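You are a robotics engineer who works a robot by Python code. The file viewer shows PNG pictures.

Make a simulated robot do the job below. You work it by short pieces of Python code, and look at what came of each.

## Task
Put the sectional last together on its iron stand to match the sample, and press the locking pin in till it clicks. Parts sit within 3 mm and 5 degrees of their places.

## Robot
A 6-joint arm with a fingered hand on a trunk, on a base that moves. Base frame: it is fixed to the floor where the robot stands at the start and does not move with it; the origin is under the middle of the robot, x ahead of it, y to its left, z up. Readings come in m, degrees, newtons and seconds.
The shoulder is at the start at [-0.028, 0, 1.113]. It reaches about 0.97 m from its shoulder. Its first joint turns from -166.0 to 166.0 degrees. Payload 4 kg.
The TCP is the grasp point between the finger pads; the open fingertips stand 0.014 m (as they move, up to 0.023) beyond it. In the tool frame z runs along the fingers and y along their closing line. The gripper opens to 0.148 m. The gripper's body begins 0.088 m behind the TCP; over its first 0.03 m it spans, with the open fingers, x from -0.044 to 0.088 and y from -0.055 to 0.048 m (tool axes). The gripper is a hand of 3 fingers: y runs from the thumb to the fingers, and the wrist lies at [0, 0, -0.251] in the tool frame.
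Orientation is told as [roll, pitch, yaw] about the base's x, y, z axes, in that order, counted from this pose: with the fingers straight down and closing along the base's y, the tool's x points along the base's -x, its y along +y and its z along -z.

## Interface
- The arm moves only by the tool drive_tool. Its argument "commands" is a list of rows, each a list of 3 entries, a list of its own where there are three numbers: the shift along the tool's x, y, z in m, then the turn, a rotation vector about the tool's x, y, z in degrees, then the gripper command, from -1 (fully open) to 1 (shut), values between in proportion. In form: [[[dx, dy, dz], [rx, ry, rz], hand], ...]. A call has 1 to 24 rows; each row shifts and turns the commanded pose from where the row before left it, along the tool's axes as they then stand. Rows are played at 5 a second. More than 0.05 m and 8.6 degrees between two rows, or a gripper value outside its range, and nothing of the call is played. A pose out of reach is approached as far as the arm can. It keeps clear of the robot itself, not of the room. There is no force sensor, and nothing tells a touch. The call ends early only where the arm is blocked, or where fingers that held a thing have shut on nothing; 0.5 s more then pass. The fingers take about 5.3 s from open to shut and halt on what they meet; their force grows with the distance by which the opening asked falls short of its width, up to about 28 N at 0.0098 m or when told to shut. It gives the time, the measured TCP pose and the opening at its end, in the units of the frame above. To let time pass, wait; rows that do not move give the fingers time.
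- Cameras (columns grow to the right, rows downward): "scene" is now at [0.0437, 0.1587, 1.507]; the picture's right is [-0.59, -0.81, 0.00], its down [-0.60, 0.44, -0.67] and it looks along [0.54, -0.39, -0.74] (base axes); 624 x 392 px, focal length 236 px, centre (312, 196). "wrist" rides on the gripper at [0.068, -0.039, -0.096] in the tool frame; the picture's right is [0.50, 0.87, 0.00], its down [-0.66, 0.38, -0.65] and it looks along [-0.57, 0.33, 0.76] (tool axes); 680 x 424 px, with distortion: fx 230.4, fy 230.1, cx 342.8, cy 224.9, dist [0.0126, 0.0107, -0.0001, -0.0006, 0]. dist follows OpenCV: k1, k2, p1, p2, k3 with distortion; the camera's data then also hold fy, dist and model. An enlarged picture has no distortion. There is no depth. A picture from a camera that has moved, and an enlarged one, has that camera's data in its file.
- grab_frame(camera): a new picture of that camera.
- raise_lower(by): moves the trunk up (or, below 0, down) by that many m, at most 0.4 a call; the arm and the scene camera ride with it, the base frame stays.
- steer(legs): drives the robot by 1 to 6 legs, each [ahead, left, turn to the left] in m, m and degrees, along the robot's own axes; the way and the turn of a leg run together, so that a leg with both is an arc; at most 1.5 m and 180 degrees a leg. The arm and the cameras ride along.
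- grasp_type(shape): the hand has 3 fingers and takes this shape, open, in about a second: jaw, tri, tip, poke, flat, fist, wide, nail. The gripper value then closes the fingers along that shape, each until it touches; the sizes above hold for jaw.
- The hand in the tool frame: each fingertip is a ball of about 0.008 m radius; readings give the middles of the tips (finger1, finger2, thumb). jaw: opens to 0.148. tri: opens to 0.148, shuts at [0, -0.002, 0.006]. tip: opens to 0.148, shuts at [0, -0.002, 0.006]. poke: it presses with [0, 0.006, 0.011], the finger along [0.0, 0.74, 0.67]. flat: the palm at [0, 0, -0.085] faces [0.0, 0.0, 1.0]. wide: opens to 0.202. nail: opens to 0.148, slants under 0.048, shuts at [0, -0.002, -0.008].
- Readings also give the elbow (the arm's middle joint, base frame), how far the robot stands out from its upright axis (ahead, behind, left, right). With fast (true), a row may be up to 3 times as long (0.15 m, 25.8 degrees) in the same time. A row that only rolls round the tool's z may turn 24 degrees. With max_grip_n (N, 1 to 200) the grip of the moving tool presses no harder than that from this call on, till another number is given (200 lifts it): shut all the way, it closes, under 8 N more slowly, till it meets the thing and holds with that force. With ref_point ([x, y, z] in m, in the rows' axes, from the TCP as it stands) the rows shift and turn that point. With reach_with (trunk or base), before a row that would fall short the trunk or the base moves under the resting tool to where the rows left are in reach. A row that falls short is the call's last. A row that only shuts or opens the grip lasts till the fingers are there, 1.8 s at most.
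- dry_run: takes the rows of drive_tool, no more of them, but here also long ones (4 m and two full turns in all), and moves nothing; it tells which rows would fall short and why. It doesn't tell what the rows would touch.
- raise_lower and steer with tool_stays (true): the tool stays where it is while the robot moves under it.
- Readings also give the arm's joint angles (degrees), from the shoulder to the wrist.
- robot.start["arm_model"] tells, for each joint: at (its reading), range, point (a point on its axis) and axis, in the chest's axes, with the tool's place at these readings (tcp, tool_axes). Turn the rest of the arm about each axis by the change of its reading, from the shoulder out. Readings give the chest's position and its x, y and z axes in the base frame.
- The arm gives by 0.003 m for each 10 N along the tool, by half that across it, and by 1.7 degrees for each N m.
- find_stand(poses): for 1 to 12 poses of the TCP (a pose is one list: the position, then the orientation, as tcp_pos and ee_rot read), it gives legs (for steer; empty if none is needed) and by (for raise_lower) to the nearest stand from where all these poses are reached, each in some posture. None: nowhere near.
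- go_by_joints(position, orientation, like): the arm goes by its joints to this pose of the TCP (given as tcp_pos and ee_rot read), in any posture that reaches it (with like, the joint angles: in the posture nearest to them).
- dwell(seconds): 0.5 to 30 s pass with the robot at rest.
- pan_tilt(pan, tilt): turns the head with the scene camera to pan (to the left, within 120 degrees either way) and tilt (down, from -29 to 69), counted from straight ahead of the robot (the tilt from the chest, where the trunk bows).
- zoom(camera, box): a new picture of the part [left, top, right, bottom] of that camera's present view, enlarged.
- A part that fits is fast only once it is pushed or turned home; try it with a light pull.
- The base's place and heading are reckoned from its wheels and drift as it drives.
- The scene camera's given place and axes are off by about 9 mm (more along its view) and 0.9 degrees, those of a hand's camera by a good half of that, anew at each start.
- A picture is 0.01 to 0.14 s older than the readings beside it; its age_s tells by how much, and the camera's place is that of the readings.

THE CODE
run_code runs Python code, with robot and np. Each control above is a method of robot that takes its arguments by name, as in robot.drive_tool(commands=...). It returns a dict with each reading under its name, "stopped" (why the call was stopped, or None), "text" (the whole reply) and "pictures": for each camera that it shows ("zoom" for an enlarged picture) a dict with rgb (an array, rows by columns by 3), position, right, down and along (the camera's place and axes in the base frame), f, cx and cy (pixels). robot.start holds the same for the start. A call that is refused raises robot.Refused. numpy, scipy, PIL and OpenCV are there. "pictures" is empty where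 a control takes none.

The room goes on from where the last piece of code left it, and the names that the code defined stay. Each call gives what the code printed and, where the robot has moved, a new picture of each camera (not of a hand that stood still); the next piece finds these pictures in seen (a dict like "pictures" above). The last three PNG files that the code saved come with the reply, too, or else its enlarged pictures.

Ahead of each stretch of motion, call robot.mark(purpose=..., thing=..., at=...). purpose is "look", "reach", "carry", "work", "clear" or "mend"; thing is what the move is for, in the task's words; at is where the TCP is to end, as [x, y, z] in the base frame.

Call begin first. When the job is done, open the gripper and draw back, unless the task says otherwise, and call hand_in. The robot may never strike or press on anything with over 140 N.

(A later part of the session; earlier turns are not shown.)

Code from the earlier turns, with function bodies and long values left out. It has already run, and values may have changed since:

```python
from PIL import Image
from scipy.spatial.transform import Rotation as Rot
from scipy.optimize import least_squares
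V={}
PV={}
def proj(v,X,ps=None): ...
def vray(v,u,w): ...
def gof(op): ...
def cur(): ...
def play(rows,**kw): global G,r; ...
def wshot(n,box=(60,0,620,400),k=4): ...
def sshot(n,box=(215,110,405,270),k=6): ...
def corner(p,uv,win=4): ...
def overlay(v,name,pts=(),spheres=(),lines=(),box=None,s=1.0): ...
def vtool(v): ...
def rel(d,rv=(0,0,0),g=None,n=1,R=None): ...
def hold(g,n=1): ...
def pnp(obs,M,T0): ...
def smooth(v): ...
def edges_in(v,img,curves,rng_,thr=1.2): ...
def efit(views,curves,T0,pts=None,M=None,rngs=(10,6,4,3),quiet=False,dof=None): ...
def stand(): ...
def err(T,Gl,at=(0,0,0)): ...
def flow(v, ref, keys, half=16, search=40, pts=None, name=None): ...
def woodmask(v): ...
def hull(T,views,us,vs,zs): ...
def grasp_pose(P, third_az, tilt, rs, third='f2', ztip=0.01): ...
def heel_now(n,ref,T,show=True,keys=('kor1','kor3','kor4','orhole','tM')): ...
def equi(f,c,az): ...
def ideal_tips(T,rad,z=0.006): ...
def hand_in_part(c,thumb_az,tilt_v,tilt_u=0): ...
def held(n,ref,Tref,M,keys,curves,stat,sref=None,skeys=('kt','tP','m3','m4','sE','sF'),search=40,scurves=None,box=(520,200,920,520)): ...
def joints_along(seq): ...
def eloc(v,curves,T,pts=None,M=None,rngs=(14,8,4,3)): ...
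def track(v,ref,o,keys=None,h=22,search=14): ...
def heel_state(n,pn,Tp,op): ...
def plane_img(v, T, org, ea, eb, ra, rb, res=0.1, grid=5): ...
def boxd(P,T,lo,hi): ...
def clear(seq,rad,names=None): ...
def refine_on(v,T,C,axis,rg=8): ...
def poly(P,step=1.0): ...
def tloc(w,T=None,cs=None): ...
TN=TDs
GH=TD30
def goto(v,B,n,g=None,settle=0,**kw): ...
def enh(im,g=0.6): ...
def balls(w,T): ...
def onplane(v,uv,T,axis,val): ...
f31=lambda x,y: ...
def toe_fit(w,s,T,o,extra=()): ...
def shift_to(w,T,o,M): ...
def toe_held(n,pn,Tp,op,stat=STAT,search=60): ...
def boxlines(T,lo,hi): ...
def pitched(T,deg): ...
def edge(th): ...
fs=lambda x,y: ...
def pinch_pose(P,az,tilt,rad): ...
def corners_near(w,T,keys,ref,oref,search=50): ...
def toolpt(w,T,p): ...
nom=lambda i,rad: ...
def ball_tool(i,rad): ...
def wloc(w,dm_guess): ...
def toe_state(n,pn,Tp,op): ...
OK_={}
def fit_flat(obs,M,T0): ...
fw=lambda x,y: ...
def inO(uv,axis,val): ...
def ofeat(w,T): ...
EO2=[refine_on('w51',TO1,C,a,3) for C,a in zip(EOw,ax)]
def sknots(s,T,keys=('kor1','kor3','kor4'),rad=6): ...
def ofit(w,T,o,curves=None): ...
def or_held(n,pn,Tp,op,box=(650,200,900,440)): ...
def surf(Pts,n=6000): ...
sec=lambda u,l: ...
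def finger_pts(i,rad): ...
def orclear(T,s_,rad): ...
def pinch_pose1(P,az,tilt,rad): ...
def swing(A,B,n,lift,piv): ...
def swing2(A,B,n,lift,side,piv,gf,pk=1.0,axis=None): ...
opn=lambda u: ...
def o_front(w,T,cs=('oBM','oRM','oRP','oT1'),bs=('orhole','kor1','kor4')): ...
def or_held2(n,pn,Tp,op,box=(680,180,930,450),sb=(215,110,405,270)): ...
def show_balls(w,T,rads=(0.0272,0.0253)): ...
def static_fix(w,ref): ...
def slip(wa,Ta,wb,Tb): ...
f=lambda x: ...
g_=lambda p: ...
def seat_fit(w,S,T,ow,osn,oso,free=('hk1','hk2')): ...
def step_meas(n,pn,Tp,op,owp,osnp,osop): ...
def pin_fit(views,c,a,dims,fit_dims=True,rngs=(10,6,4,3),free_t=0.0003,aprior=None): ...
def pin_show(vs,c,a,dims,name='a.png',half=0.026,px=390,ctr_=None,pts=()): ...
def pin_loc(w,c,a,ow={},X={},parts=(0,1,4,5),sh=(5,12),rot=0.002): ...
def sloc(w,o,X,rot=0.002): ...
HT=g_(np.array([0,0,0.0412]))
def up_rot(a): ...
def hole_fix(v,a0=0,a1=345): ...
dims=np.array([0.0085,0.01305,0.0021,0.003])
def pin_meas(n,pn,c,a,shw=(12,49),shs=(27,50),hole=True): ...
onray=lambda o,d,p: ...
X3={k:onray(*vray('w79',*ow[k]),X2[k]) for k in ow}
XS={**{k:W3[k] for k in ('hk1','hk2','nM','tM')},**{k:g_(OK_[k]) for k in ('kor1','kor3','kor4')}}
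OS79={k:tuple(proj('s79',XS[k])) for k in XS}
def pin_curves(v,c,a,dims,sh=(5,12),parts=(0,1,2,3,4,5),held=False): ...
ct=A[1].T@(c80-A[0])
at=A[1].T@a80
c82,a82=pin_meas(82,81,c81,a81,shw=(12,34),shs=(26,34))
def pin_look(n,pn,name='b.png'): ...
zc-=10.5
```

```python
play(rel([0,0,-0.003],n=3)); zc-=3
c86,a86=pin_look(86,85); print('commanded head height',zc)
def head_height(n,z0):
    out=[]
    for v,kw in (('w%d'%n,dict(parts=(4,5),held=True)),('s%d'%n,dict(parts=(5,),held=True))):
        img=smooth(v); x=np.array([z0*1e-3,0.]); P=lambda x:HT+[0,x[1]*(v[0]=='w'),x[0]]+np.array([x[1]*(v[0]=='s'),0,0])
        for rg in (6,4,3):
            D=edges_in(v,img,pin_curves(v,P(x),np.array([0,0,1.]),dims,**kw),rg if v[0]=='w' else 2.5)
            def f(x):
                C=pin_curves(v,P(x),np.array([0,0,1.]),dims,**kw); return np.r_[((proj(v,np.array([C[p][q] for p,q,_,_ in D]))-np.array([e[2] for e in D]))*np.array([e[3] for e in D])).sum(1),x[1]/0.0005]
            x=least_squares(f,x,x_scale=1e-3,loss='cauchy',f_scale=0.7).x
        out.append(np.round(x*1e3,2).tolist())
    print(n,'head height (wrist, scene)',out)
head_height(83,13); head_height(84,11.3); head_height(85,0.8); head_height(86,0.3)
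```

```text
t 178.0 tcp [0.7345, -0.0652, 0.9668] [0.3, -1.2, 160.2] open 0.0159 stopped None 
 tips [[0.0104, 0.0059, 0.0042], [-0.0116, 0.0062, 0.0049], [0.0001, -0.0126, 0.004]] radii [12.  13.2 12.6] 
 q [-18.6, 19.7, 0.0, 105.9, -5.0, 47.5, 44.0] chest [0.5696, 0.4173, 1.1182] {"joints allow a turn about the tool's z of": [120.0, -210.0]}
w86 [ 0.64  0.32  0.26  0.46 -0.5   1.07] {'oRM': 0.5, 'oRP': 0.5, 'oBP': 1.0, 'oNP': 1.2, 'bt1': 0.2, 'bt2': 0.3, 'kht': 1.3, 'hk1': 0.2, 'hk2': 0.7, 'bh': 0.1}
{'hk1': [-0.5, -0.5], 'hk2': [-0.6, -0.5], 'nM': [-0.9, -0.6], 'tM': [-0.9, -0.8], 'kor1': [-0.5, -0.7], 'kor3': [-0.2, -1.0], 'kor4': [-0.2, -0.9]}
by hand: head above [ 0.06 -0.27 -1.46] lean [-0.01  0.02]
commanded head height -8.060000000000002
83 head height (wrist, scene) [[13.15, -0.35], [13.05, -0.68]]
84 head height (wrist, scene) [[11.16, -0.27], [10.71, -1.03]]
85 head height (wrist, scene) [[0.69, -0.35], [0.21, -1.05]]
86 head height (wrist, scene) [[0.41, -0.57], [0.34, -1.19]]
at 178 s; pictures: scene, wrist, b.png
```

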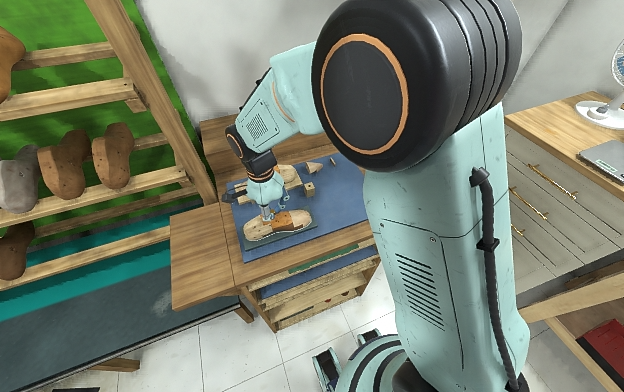

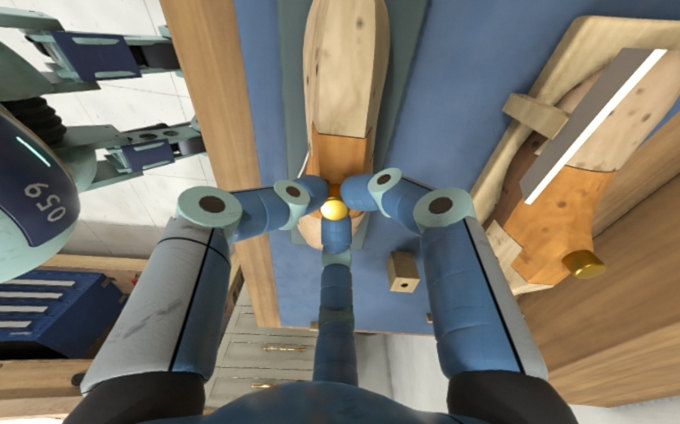

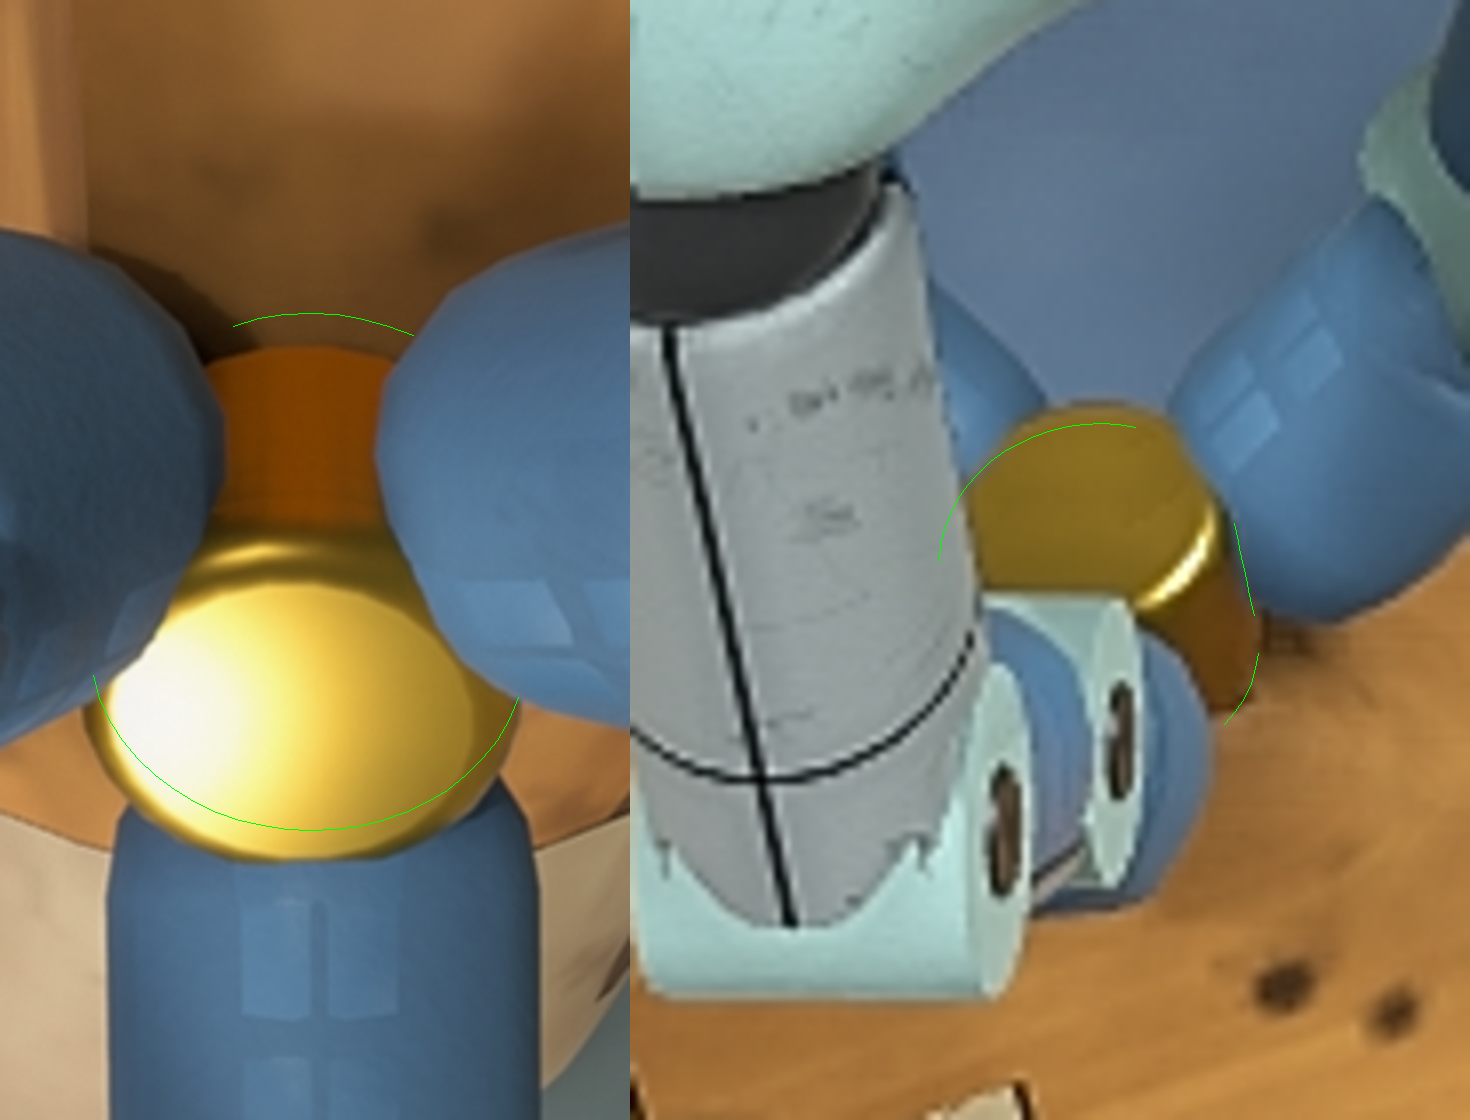

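```python
play(rel([0,0,0.0075],n=3)+rel([0,0,0.0027],n=2)); zc+=10.2
c87,a87=pin_look(87,86); print('commanded head height',zc); head_height(87,1.8)
overlay('s87','c.png',box=(130,260,620,620),s=3);
```

```text
t 179.3 tcp [0.7322, -0.0653, 0.97] [0.4, -1.4, 160.3] open 0.0154 stopped None 
 tips [[0.0114, 0.0058, 0.004], [-0.0116, 0.0062, 0.0049], [0.0001, -0.0126, 0.004]] radii [12.8 13.2 12.6] 
 q [-18.6, 19.3, 0.0, 106.0, -5.3, 47.6, 44.3] chest [0.5705, 0.4172, 1.1174] {"joints allow a turn about the tool's z of": [120.0, -210.0]}
w87 [ 0.51  1.96 -2.85 -8.01  6.85  2.93] {'oRM': 0.9, 'oRP': 1.0, 'oBP': 7.8, 'oNP': 7.8, 'bt1': 0.5, 'bt2': 0.5, 'kht': 1.3, 'hk1': 0.8, 'hk2': 0.5, 'bh': 0.1}
{'hk1': [-0.1, -4.3], 'hk2': [0.0, -3.9], 'nM': [1.8, -2.2], 'tM': [1.8, -2.9], 'kor1': [1.5, -3.1], 'kor3': [1.2, -3.6], 'kor4': [1.1, -3.8]}
by hand: head above [-0.08 -0.03 -0.12] lean [0.59 0.53]
commanded head height 2.139999999999997
87 head height (wrist, scene) [[1.46, 0.16], [0.8, -1.35]]
at 179 s; pictures: scene, wrist, b.png, c.png
```

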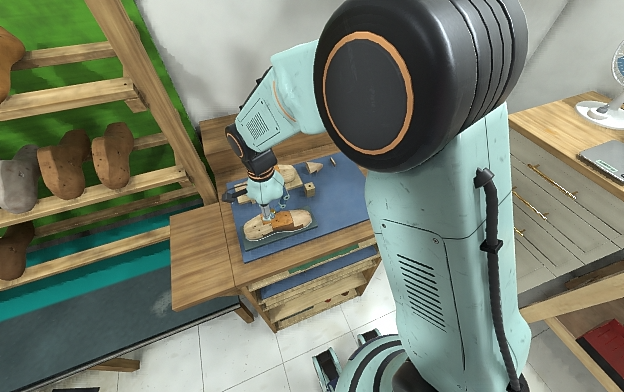

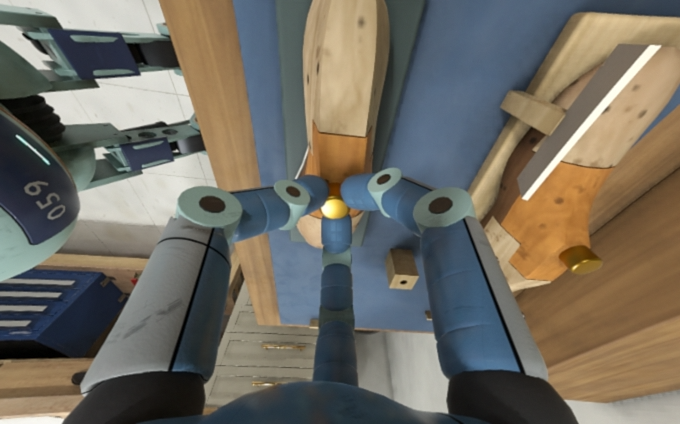

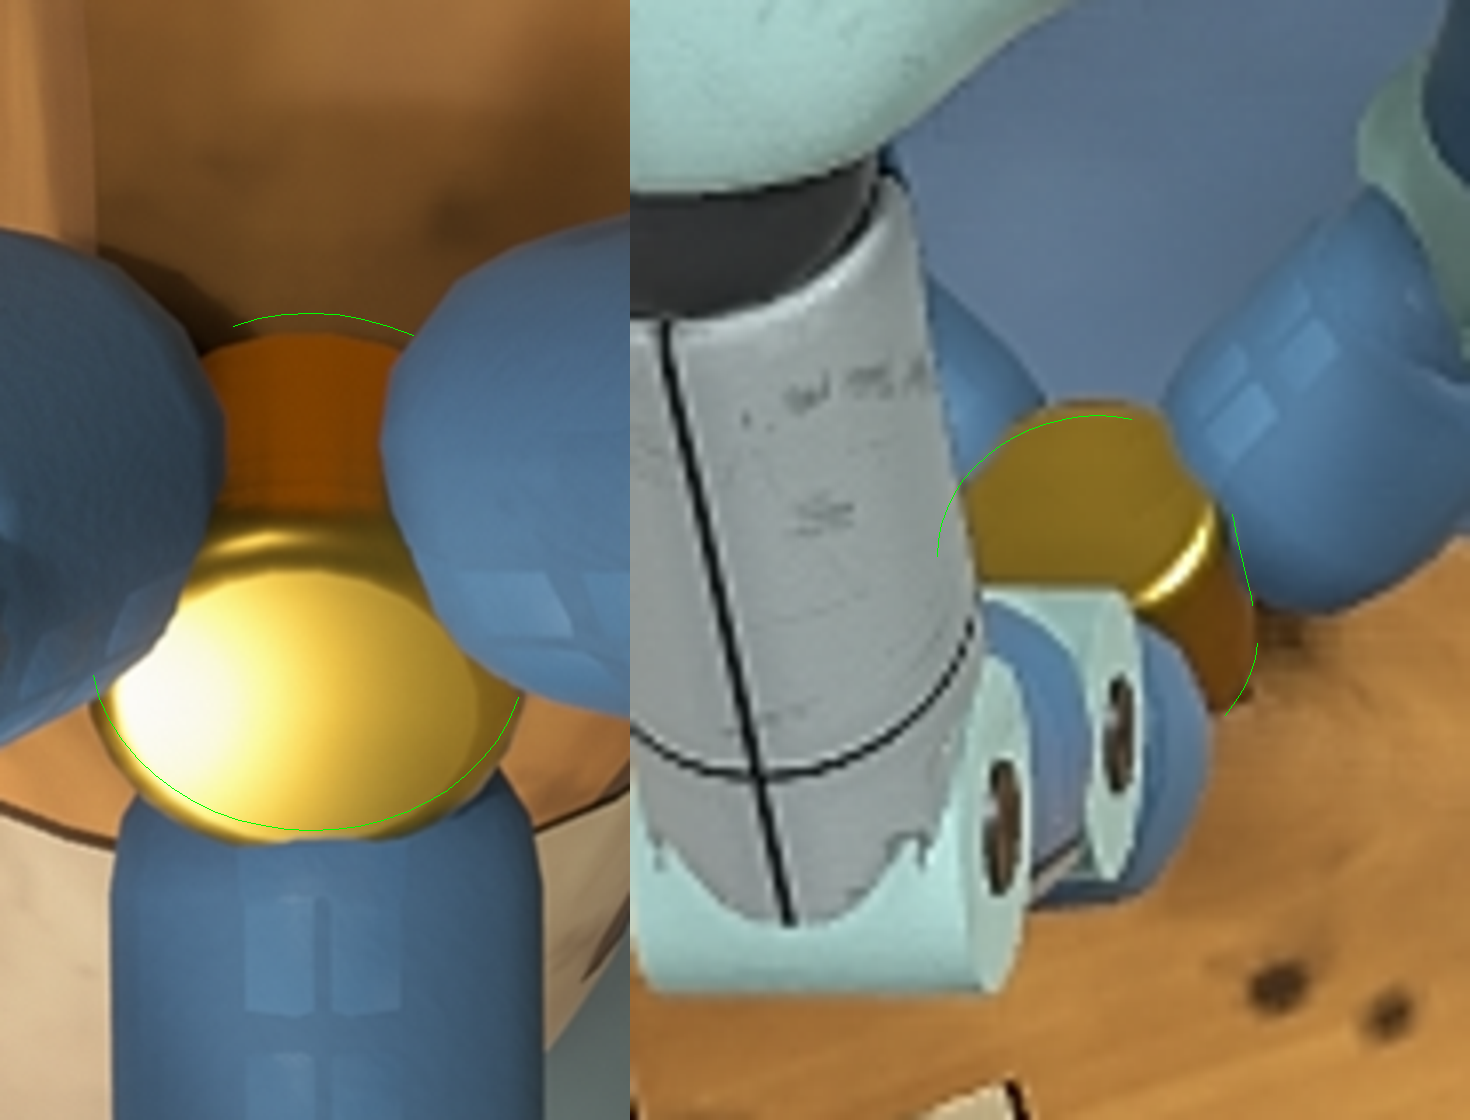

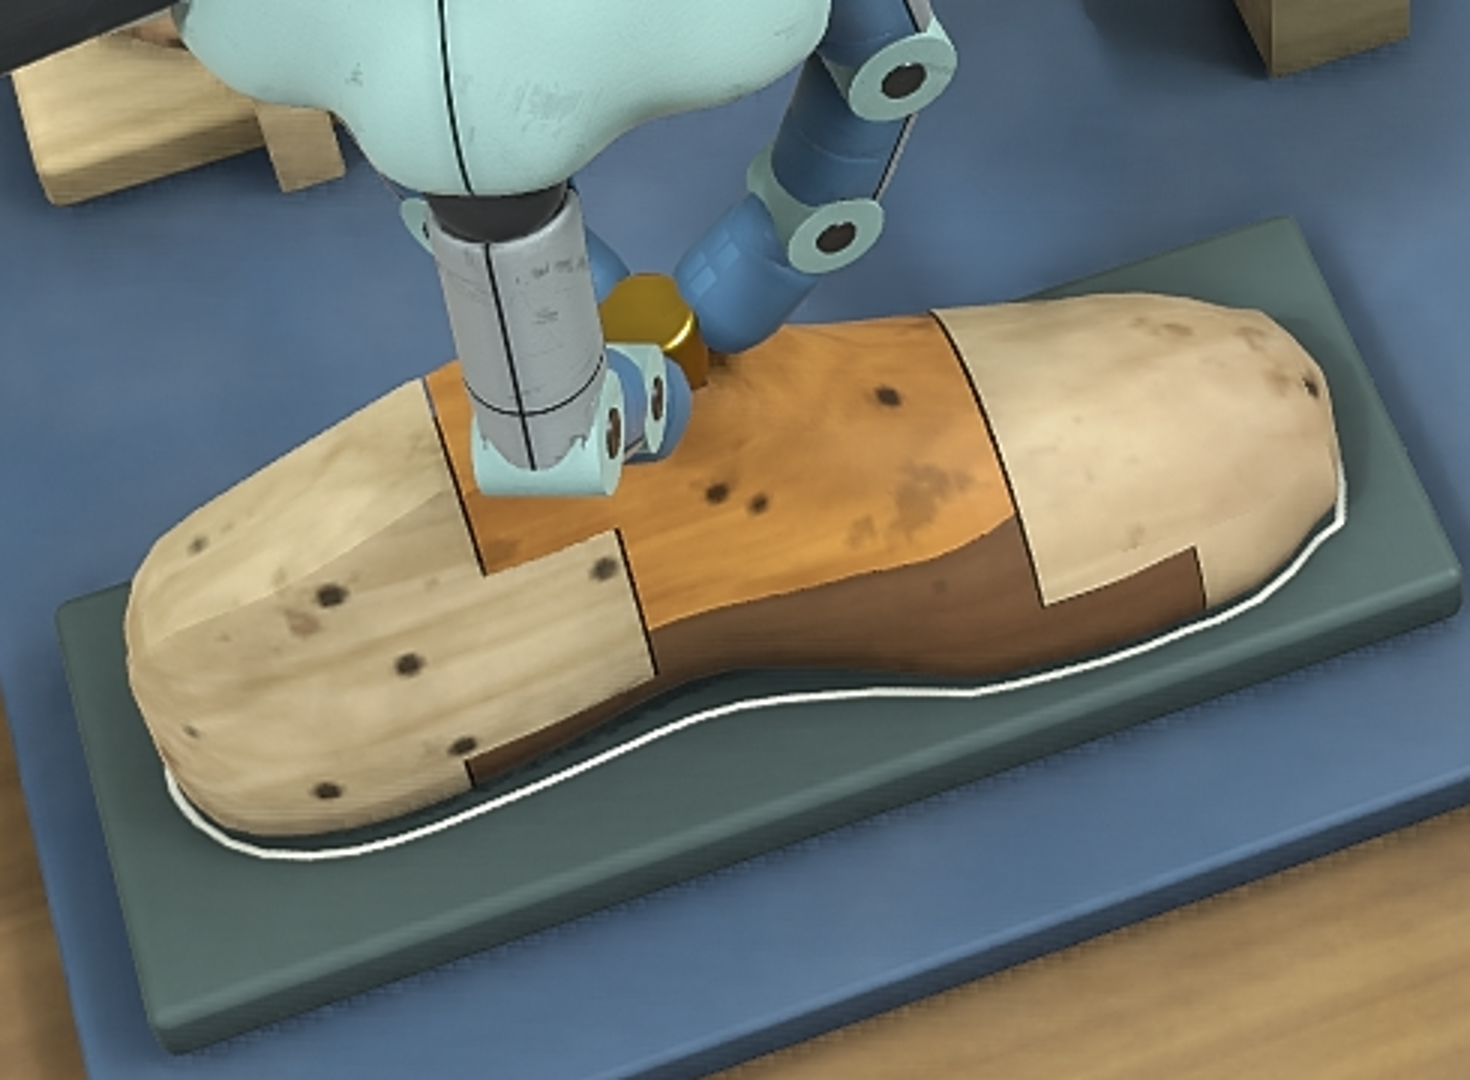

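```python
play(rel([0.0003,0,-0.0042],n=3)); zc-=4.2
robot.mark(purpose='clear',thing='locking pin',at=[float(a) for a in cur()[0]+[0,0,0.03]])
play(hold(gof(0.036),1))
c88,a88=pin_look(88,86); head_height(88,0.4)
overlay('s88','c.png',box=(130,260,620,620),s=3);
```

```text
t 180.2 tcp [0.7326, -0.0656, 0.9685] [0.5, -1.4, 160.3] open 0.0154 stopped None 
 tips [[0.0114, 0.0058, 0.004], [-0.0116, 0.0062, 0.0049], [0.0001, -0.0126, 0.004]] radii [12.8 13.2 12.6] 
 q [-18.8, 19.4, 0.0, 106.1, -5.4, 47.3, 44.5] chest [0.5702, 0.4176, 1.1174] {"joints allow a turn about the tool's z of": [120.0, -210.0]}
t 181.5 tcp [0.7334, -0.0657, 0.9659] [0.5, -1.4, 160.3] open 0.037 stopped None 
 tips [[0.0245, 0.0147, 0.0063], [-0.022, 0.0126, 0.0054], [0.0002, -0.0264, 0.0052]] radii [28.6 25.4 26.4] 
 q [-18.7, 19.5, 0.0, 106.3, -5.4, 47.0, 44.5] chest [0.5705, 0.4174, 1.1174] {"joints allow a turn about the tool's z of": [120.0, -210.0]}
lost oNP 0.79
w88 [-0.01  0.69 -0.15 -0.12  3.1   2.73] {'oRM': 0.2, 'oRP': 0.6, 'oBP': 5.4, 'bt1': 0.2, 'bt2': 0.3, 'kht': 0.6, 'hk1': 2.1, 'hk2': 0.3, 'bh': 0.2}
{'hk1': [1.0, -1.8], 'hk2': [0.9, -1.7], 'nM': [1.7, -0.1], 'tM': [1.9, -0.1], 'kor1': [1.5, -0.9], 'kor3': [1.2, -1.0], 'kor4': [1.0, -1.1]}
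by hand: head above [ 0.49  0.07 -2.29] lean [0.33 0.29]
88 head height (wrist, scene) [[0.37, -0.15], [0.35, -0.01]]
at 181 s; pictures: scene, wrist, b.png, c.png
```

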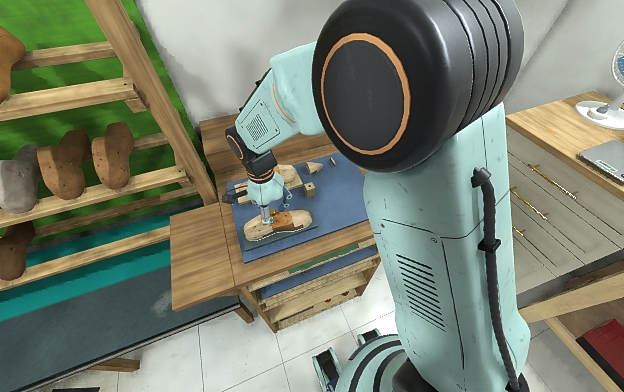

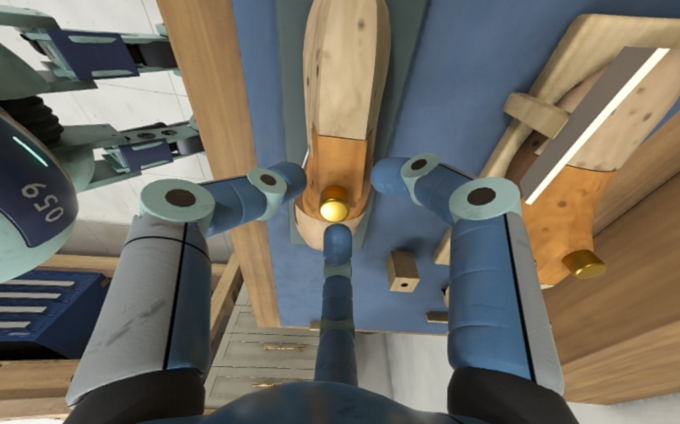

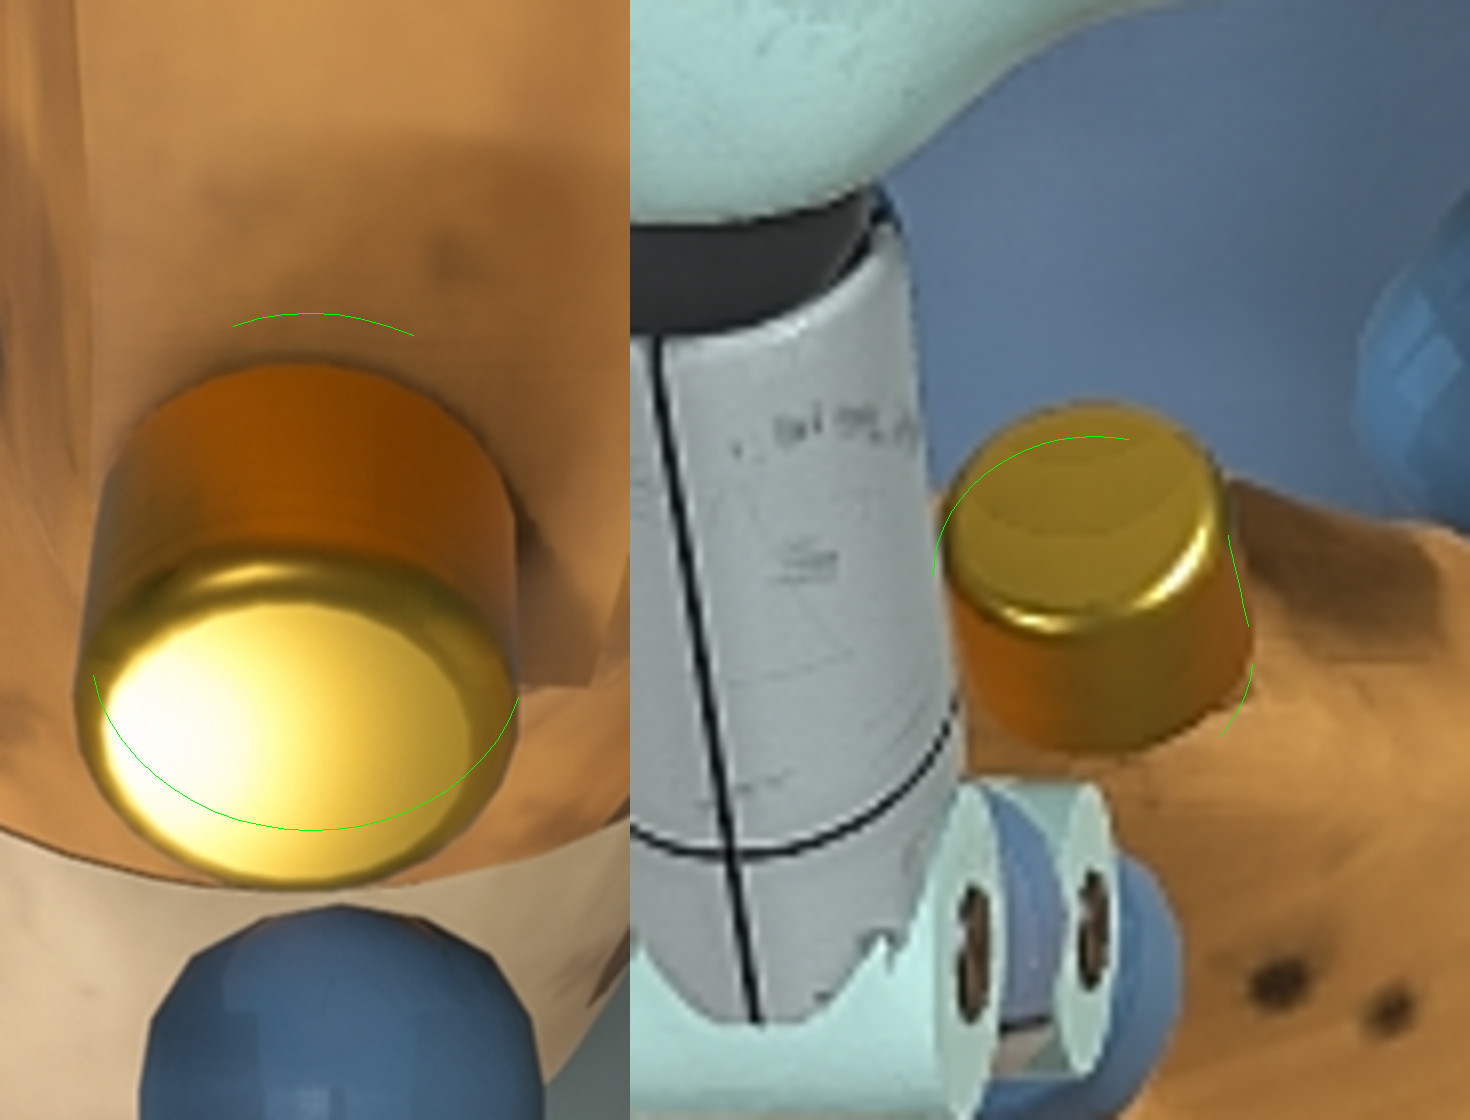

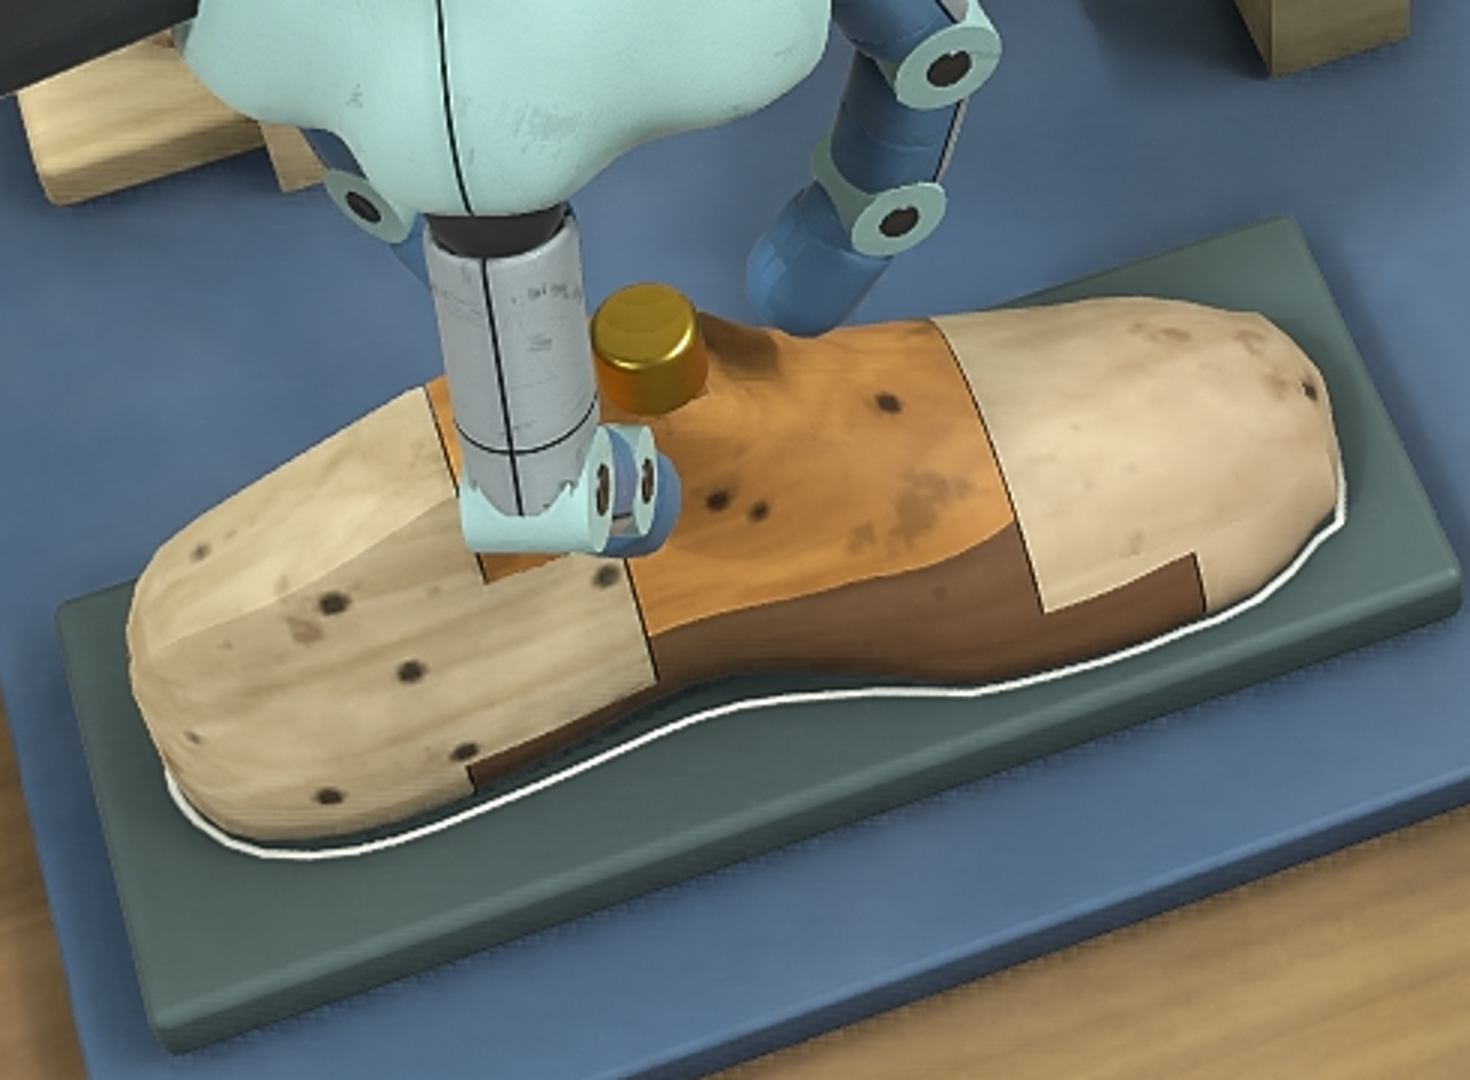

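```python
vs={'w1':dict(parts=(0,1,4,5)),'w37':dict(parts=(0,1,4,5)),'w39':dict(parts=(0,1,4,5)),'s57':dict(parts=(0,1,4,5)),'w88':dict(parts=(0,1,4,5)),'w79':dict(parts=(0,1,4,5))}
cs,as_,ds=pin_fit(vs,np.array([0.7088,-0.2394,0.9522]),np.array([0,0,1.]),dims,fit_dims=False,free_t=0.001,rngs=(10,6,4,3),aprior=0.003)
pin_show(vs,cs,as_,dims,half=0.018,px=500,ctr_=cs+[0,0,0.005])
uv=proj('w39',cs).astype(int); overlay('w39','b.png',box=(uv[0]-90,uv[1]-40,uv[0]+90,uv[1]+80),s=7)
stat={'a':corner(V['s79'],np.array([1272,126])/3+[130,200],2),'b':corner(V['s79'],np.array([1409,84])/3+[130,200],2),'c':tuple(np.array([1340,705])/3+[130,200]),'d':tuple(np.array([168,1232])/3+[130,200]),'e':tuple(np.array([1290,400])/3+[130,200]),'f':tuple(np.array([58,790])/3+[130,200])}
track('s88','s79',stat,h=7,search=4); track('s87','s79',stat,h=7,search=4); print(TN[0],Rot.from_matrix(TN[1]).as_euler('xyz',degrees=True))
```

```text
pin [ 0.7089 -0.2451  0.9498] lean [0.03 0.09] dims [ 8.5  13.05  2.1   3.  ] med 0.27 inl 369 444
{'a': [0.0, -0.1], 'b': [0.0, -0.0], 'c': [-0.0, -0.0], 'd': [0.0, -0.0], 'e': [0.2, -0.1], 'f': [-0.2, -0.2]}
{'a': [0.1, -0.1], 'b': [0.0, -0.0], 'c': [0.0, 0.0], 'd': [0.0, 0.1], 'e': [0.3, -0.1], 'f': [-0.1, -0.2]}
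[ 0.7331 -0.065   0.911 ] [   0.        0.     -176.8403]
at 181 s; pictures: a.png, b.png
```

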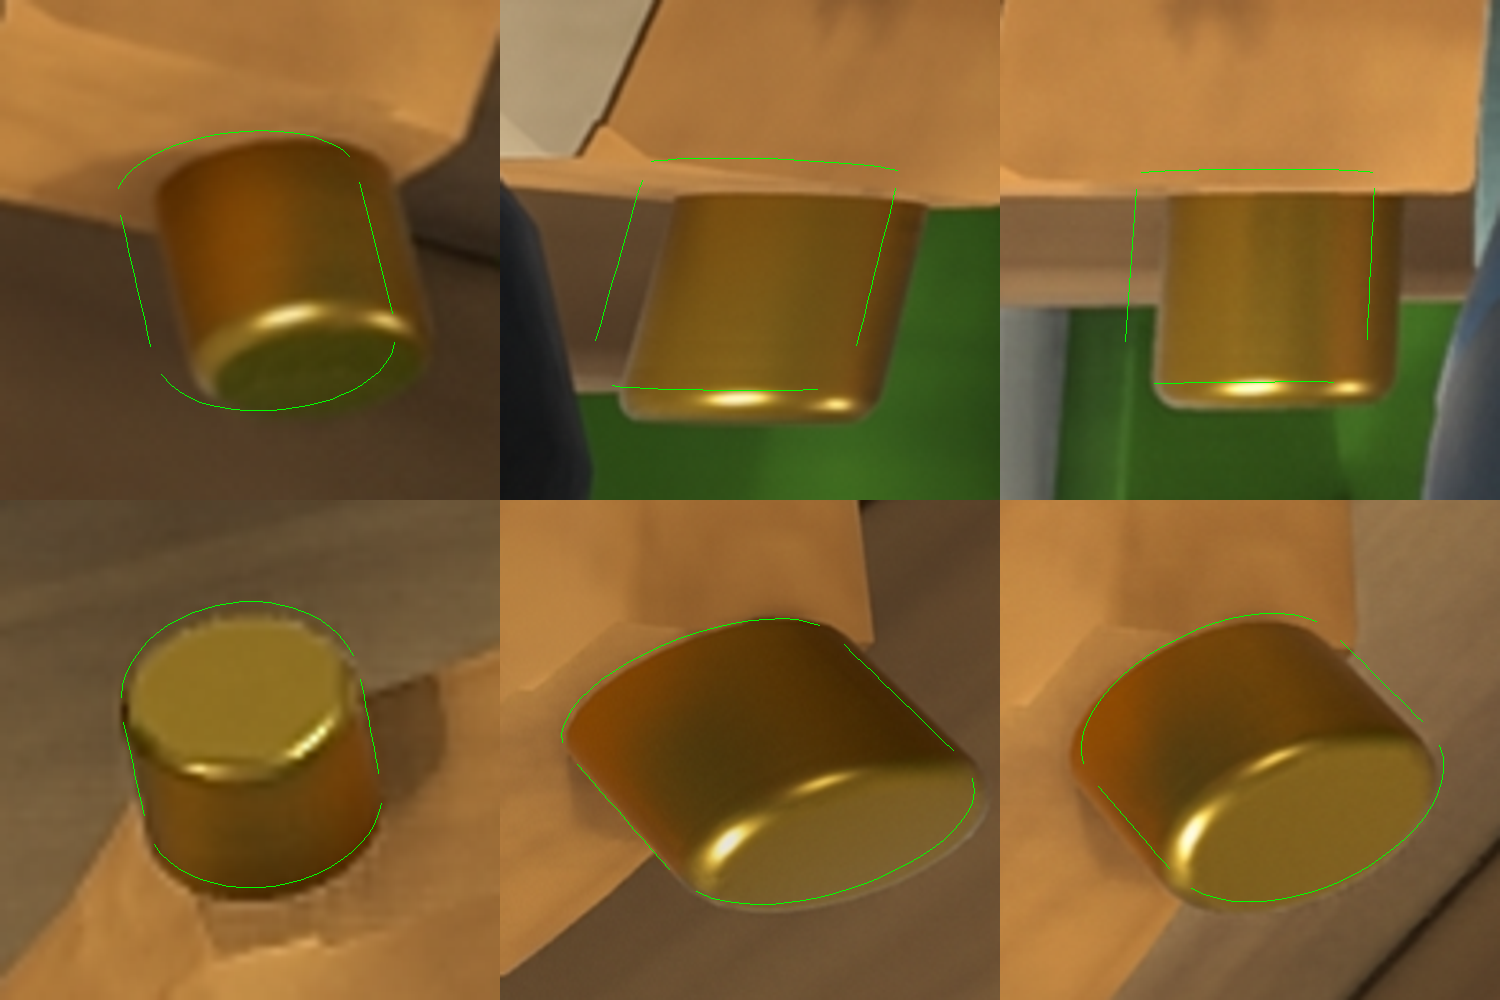

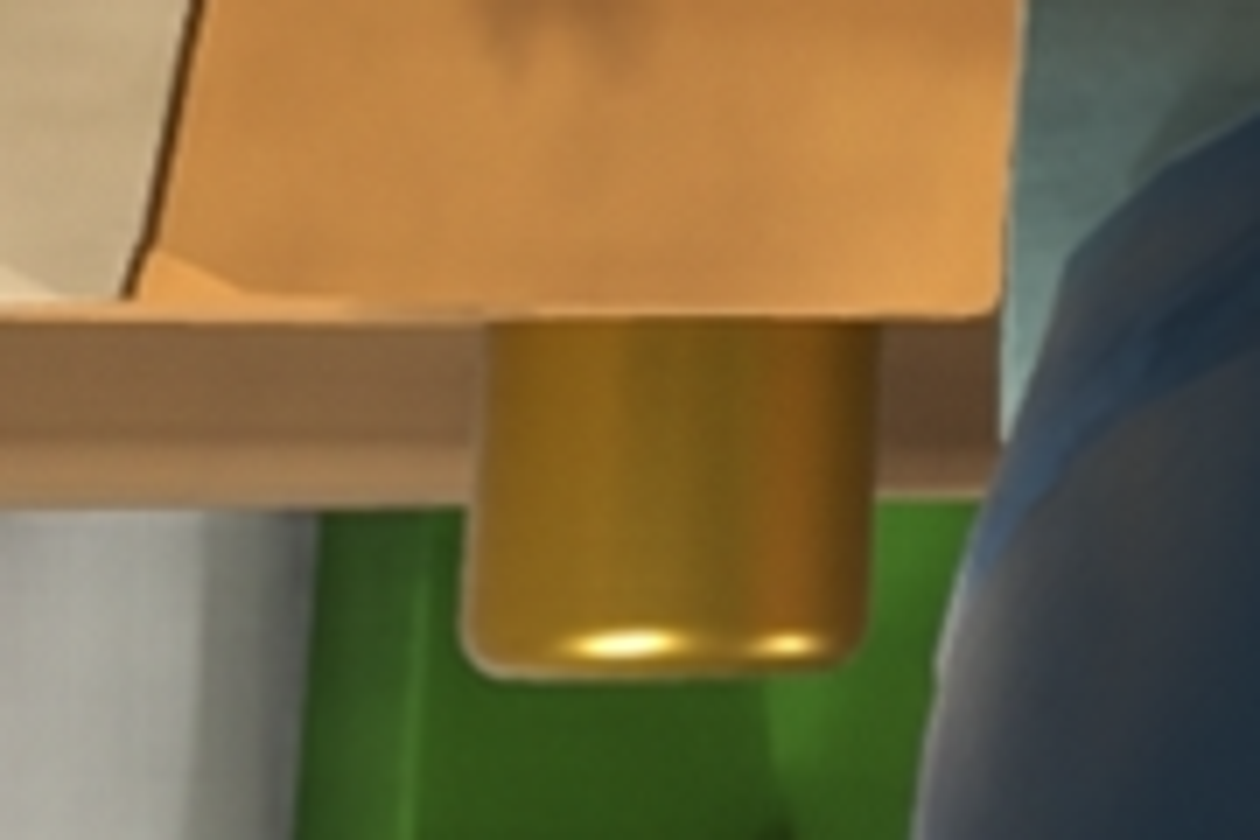

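```python
def fine(n,T0):
    w,S='w%d'%n,'s%d'%n; PV[S]=PV['s79'].copy()
    # wrist camera from fixed things only
    o=flow(w,'w85',list(XF),pts=XF,search=36); sloc(w,o,XF,rot=0.003)
    ow_=flow(w,'w85',list(XL),pts=XL,search=36); os_=track(S,'s79',OS79,h=8,search=6)
    M={**{'w'+k:GH[1].T@(XL[k]-GH[0]) for k in XL},**{'s'+k:GH[1].T@(XS[k]-GH[0]) for k in XS}}
    T=pnp({w:{'w'+k:ow_[k] for k in ow_},S:{'s'+k:os_[k] for k in os_}},M,T0); print('against before:',end=' '); err(T,GH); print('against nominal:',end=' '); err(T,TN); return T
im=overlay('w85','a.png',s=0.7)
XL={k:X3[k] for k in ('oRM','oRP','kht','hk1','hk2')}
```

```text
at 181 s; pictures: a.png
```

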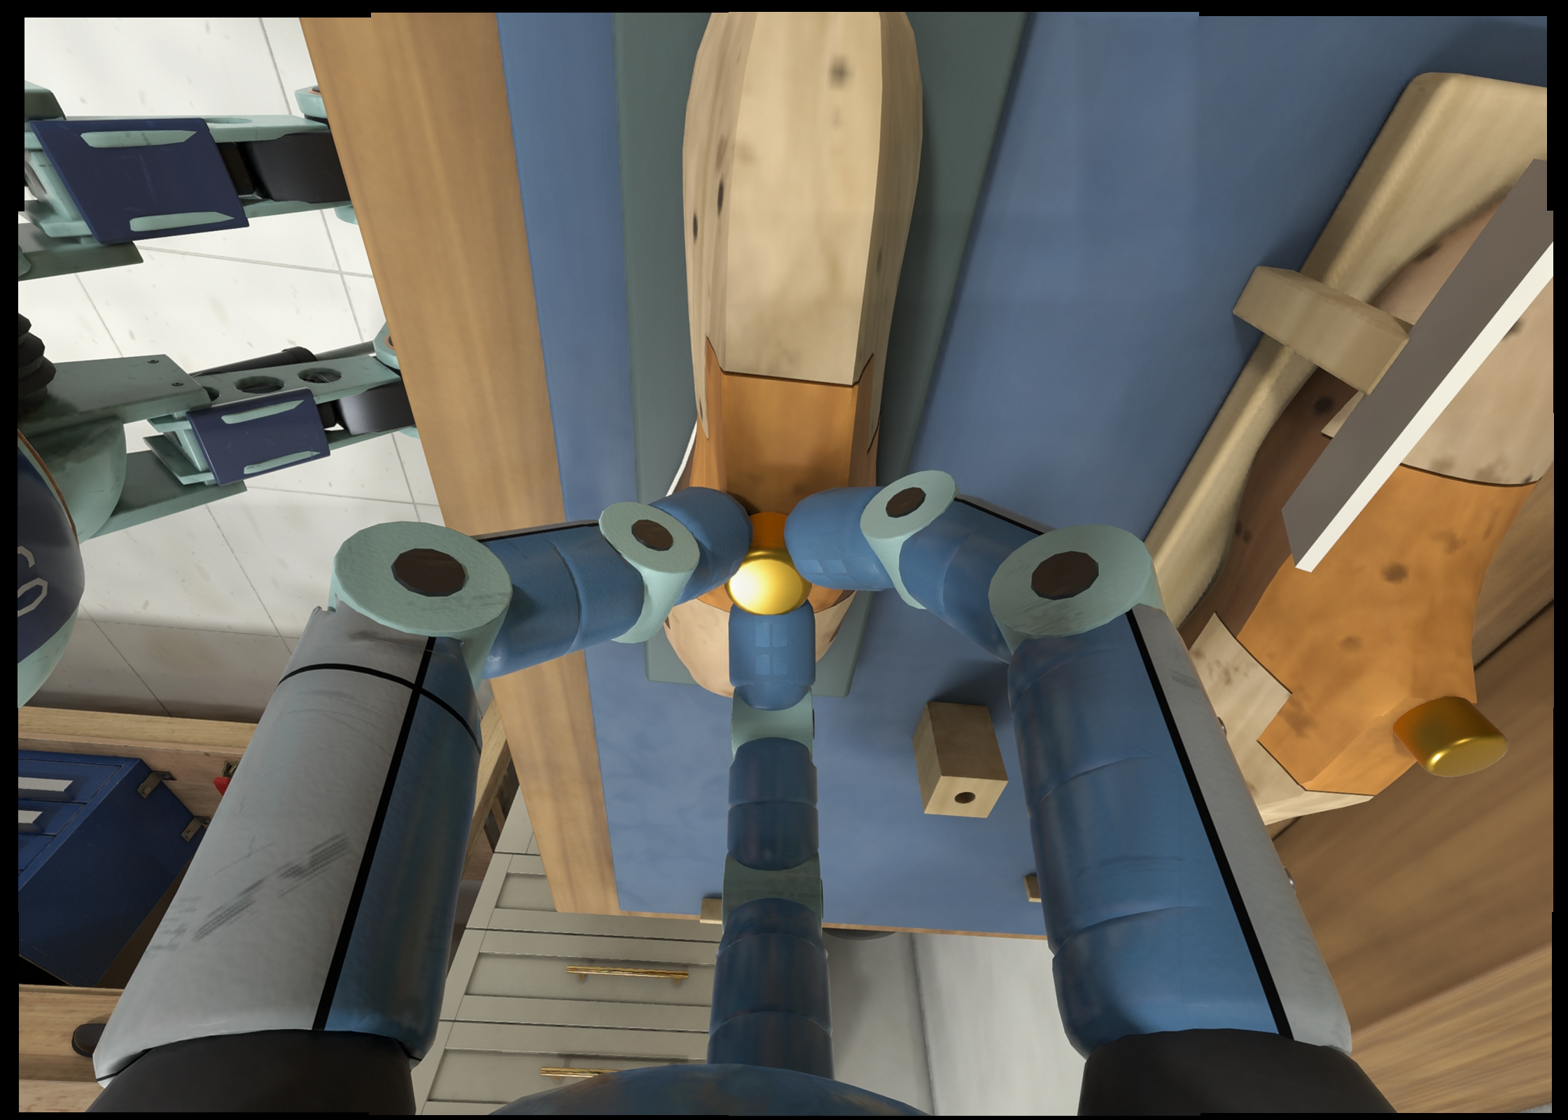

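```python
XF={k:X3[k] for k in ('bt1','bt2','bh')}
for k,(uv,z) in {'p1':((1234,313),0.8683),'p2':((1256,266),0.8683),'p3':((618,908),0.8683),'p4':((1324,405),0.900),'p5':((1395,572),0.928),'p6':((1292,692),0.934),'p7':((648,679),0.8827),'p8':((340,273),0.0)}.items():
    o_,d_=vray('w85',*(np.array(uv)/.7)); XF[k]=o_+d_*(z-o_[2])/d_[2]
for n in (85,86,87,88):
    w,S='w%d'%n,'s%d'%n
    if n>=87: T=fine(n,GH)
    else: T=GH
    # instep alone: rear top edge + side edges in the hand camera, knots in the scene camera
    os_=track(S,'s79',{k:OS79[k] for k in ('kor1','kor3','kor4')},h=8,search=6)
    To=efit([w],[EO2[1],EO2[5][:12],EO2[6][:12]],T,pts={S:os_},M=OK_,rngs=(3,2.5),dof=[1,1,0,0,0,1],quiet=True)
    c=To[1]@[0,0,0.0415]+To[0]; held=n<88
    vs={w:dict(parts=(4,5) if held else (0,1,4,5),held=held),S:dict(parts=(0,4,5),held=held)}
    c_,a_,_=pin_fit(vs,c,To[1][:,2],dims,fit_dims=False,free_t=1e-5,rngs=(4,3,2.5),aprior=0.001); print(n,'HEAD on instep (u,v,gap) mm',np.round((To[1].T@(c_-To[0])-[0,0,0.0412])*1e3,2))
pin_show(vs,c_,a_,dims,half=0.016,px=760,ctr_=c_+[0,0,0.005])
z=robot.zoom(camera='wrist',box=[300,165,370,230])['pictures']['zoom']['rgb']; Image.fromarray(z).resize((z.shape[1]*2,z.shape[0]*2),Image.BICUBIC).save('b.png')
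```

```text
{'kor1': [-0.1, -0.7], 'kor3': [0.2, -0.8], 'kor4': [0.2, -0.7]}
pin [ 0.7322 -0.0649  0.9518] lean [-0.  0.] dims [ 8.5  13.05  2.1   3.  ] med 0.56 inl 56 79
85 HEAD on instep (u,v,gap) mm [ 1.16  0.26 -0.38]
{'kor1': [-0.5, -0.7], 'kor3': [-0.2, -1.0], 'kor4': [-0.2, -0.9]}
pin [ 0.7322 -0.0652  0.9515] lean [-0.  0.] dims [ 8.5  13.05  2.1   3.  ] med 0.50 inl 55 78
86 HEAD on instep (u,v,gap) mm [ 1.24  0.5  -0.66]
w87 [-1.44 -1.97  1.48  5.1  -6.88 -4.19] {'bt1': 0.1, 'bt2': 0.2, 'bh': 0.1, 'p1': 0.3, 'p2': 0.3, 'p3': 0.2, 'p4': 0.5, 'p5': 0.1, 'p6': 0.1, 'p7': 0.0, 'p8': 0.3}
{'hk1': [-0.1, -4.3], 'hk2': [0.0, -3.9], 'nM': [1.8, -2.2], 'tM': [1.8, -2.9], 'kor1': [1.5, -3.1], 'kor3': [1.2, -3.6], 'kor4': [1.1, -3.8]}
pnp [ 0.7321 -0.0648  0.9129] [  -0.7355   -0.6805 -176.9339] {'woRM': 0.3, 'woRP': 0.2, 'wkht': 1.4, 'whk1': 0.4, 'whk2': 1.4, 'shk1': 0.5, 'shk2': 0.3, 'snM': 0.6, 'stM': 1.2, 'skor1': 0.8, 'skor3': 1.8, 'skor4': 1.9}
against before: offset mm [-0.9895 -0.3063  1.9686] deg [ 0.6935  0.7232 -0.7228]
against nominal: offset mm [-0.9821  0.1548  1.9686] deg [ 0.6975  0.7194 -0.098 ]
{'kor1': [1.5, -3.1], 'kor3': [1.2, -3.6], 'kor4': [1.1, -3.8]}
pin [ 0.7316 -0.066   0.9532] lean [ 0.73 -0.69] dims [ 8.5  13.05  2.1   3.  ] med 0.42 inl 56 78
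87 HEAD on instep (u,v,gap) mm [ 1.24  0.41 -0.97]
lost p6 0.47
w88 [-0.92 -0.74  0.02 -0.02 -2.49 -2.28] {'bt1': 0.1, 'bt2': 0.2, 'bh': 0.1, 'p1': 0.4, 'p2': 0.1, 'p3': 0.1, 'p4': 0.4, 'p5': 0.1, 'p7': 0.2, 'p8': 0.0}
{'hk1': [1.0, -1.8], 'hk2': [0.9, -1.7], 'nM': [1.7, -0.1], 'tM': [1.9, -0.1], 'kor1': [1.5, -0.9], 'kor3': [1.2, -1.0], 'kor4': [1.0, -1.1]}
pnp [ 0.7322 -0.0645  0.9114] [  -0.3504   -0.5248 -176.8641] {'woRM': 1.0, 'woRP': 0.5, 'wkht': 0.5, 'whk1': 2.1, 'whk2': 0.5, 'shk1': 0.9, 'shk2': 0.5, 'snM': 0.2, 'stM': 0.9, 'skor1': 0.4, 'skor3': 0.6, 'skor4': 0.5}
against before: offset mm [-0.934   0.0191  0.4492] deg [ 0.3181  0.545  -0.6502]
against nominal: offset mm [-0.9266  0.4803  0.4492] deg [ 0.3211  0.5432 -0.0255]
{'kor1': [1.5, -0.9], 'kor3': [1.2, -1.0], 'kor4': [1.0, -1.1]}
pin [ 0.7325 -0.0648  0.9524] lean [ 0.54 -0.32] dims [ 8.5  13.05  2.1   3.  ] med 0.77 inl 92 140
88 HEAD on instep (u,v,gap) mm [ 0.32 -0.04 -0.23]
at 181 s; pictures: a.png, b.png
```

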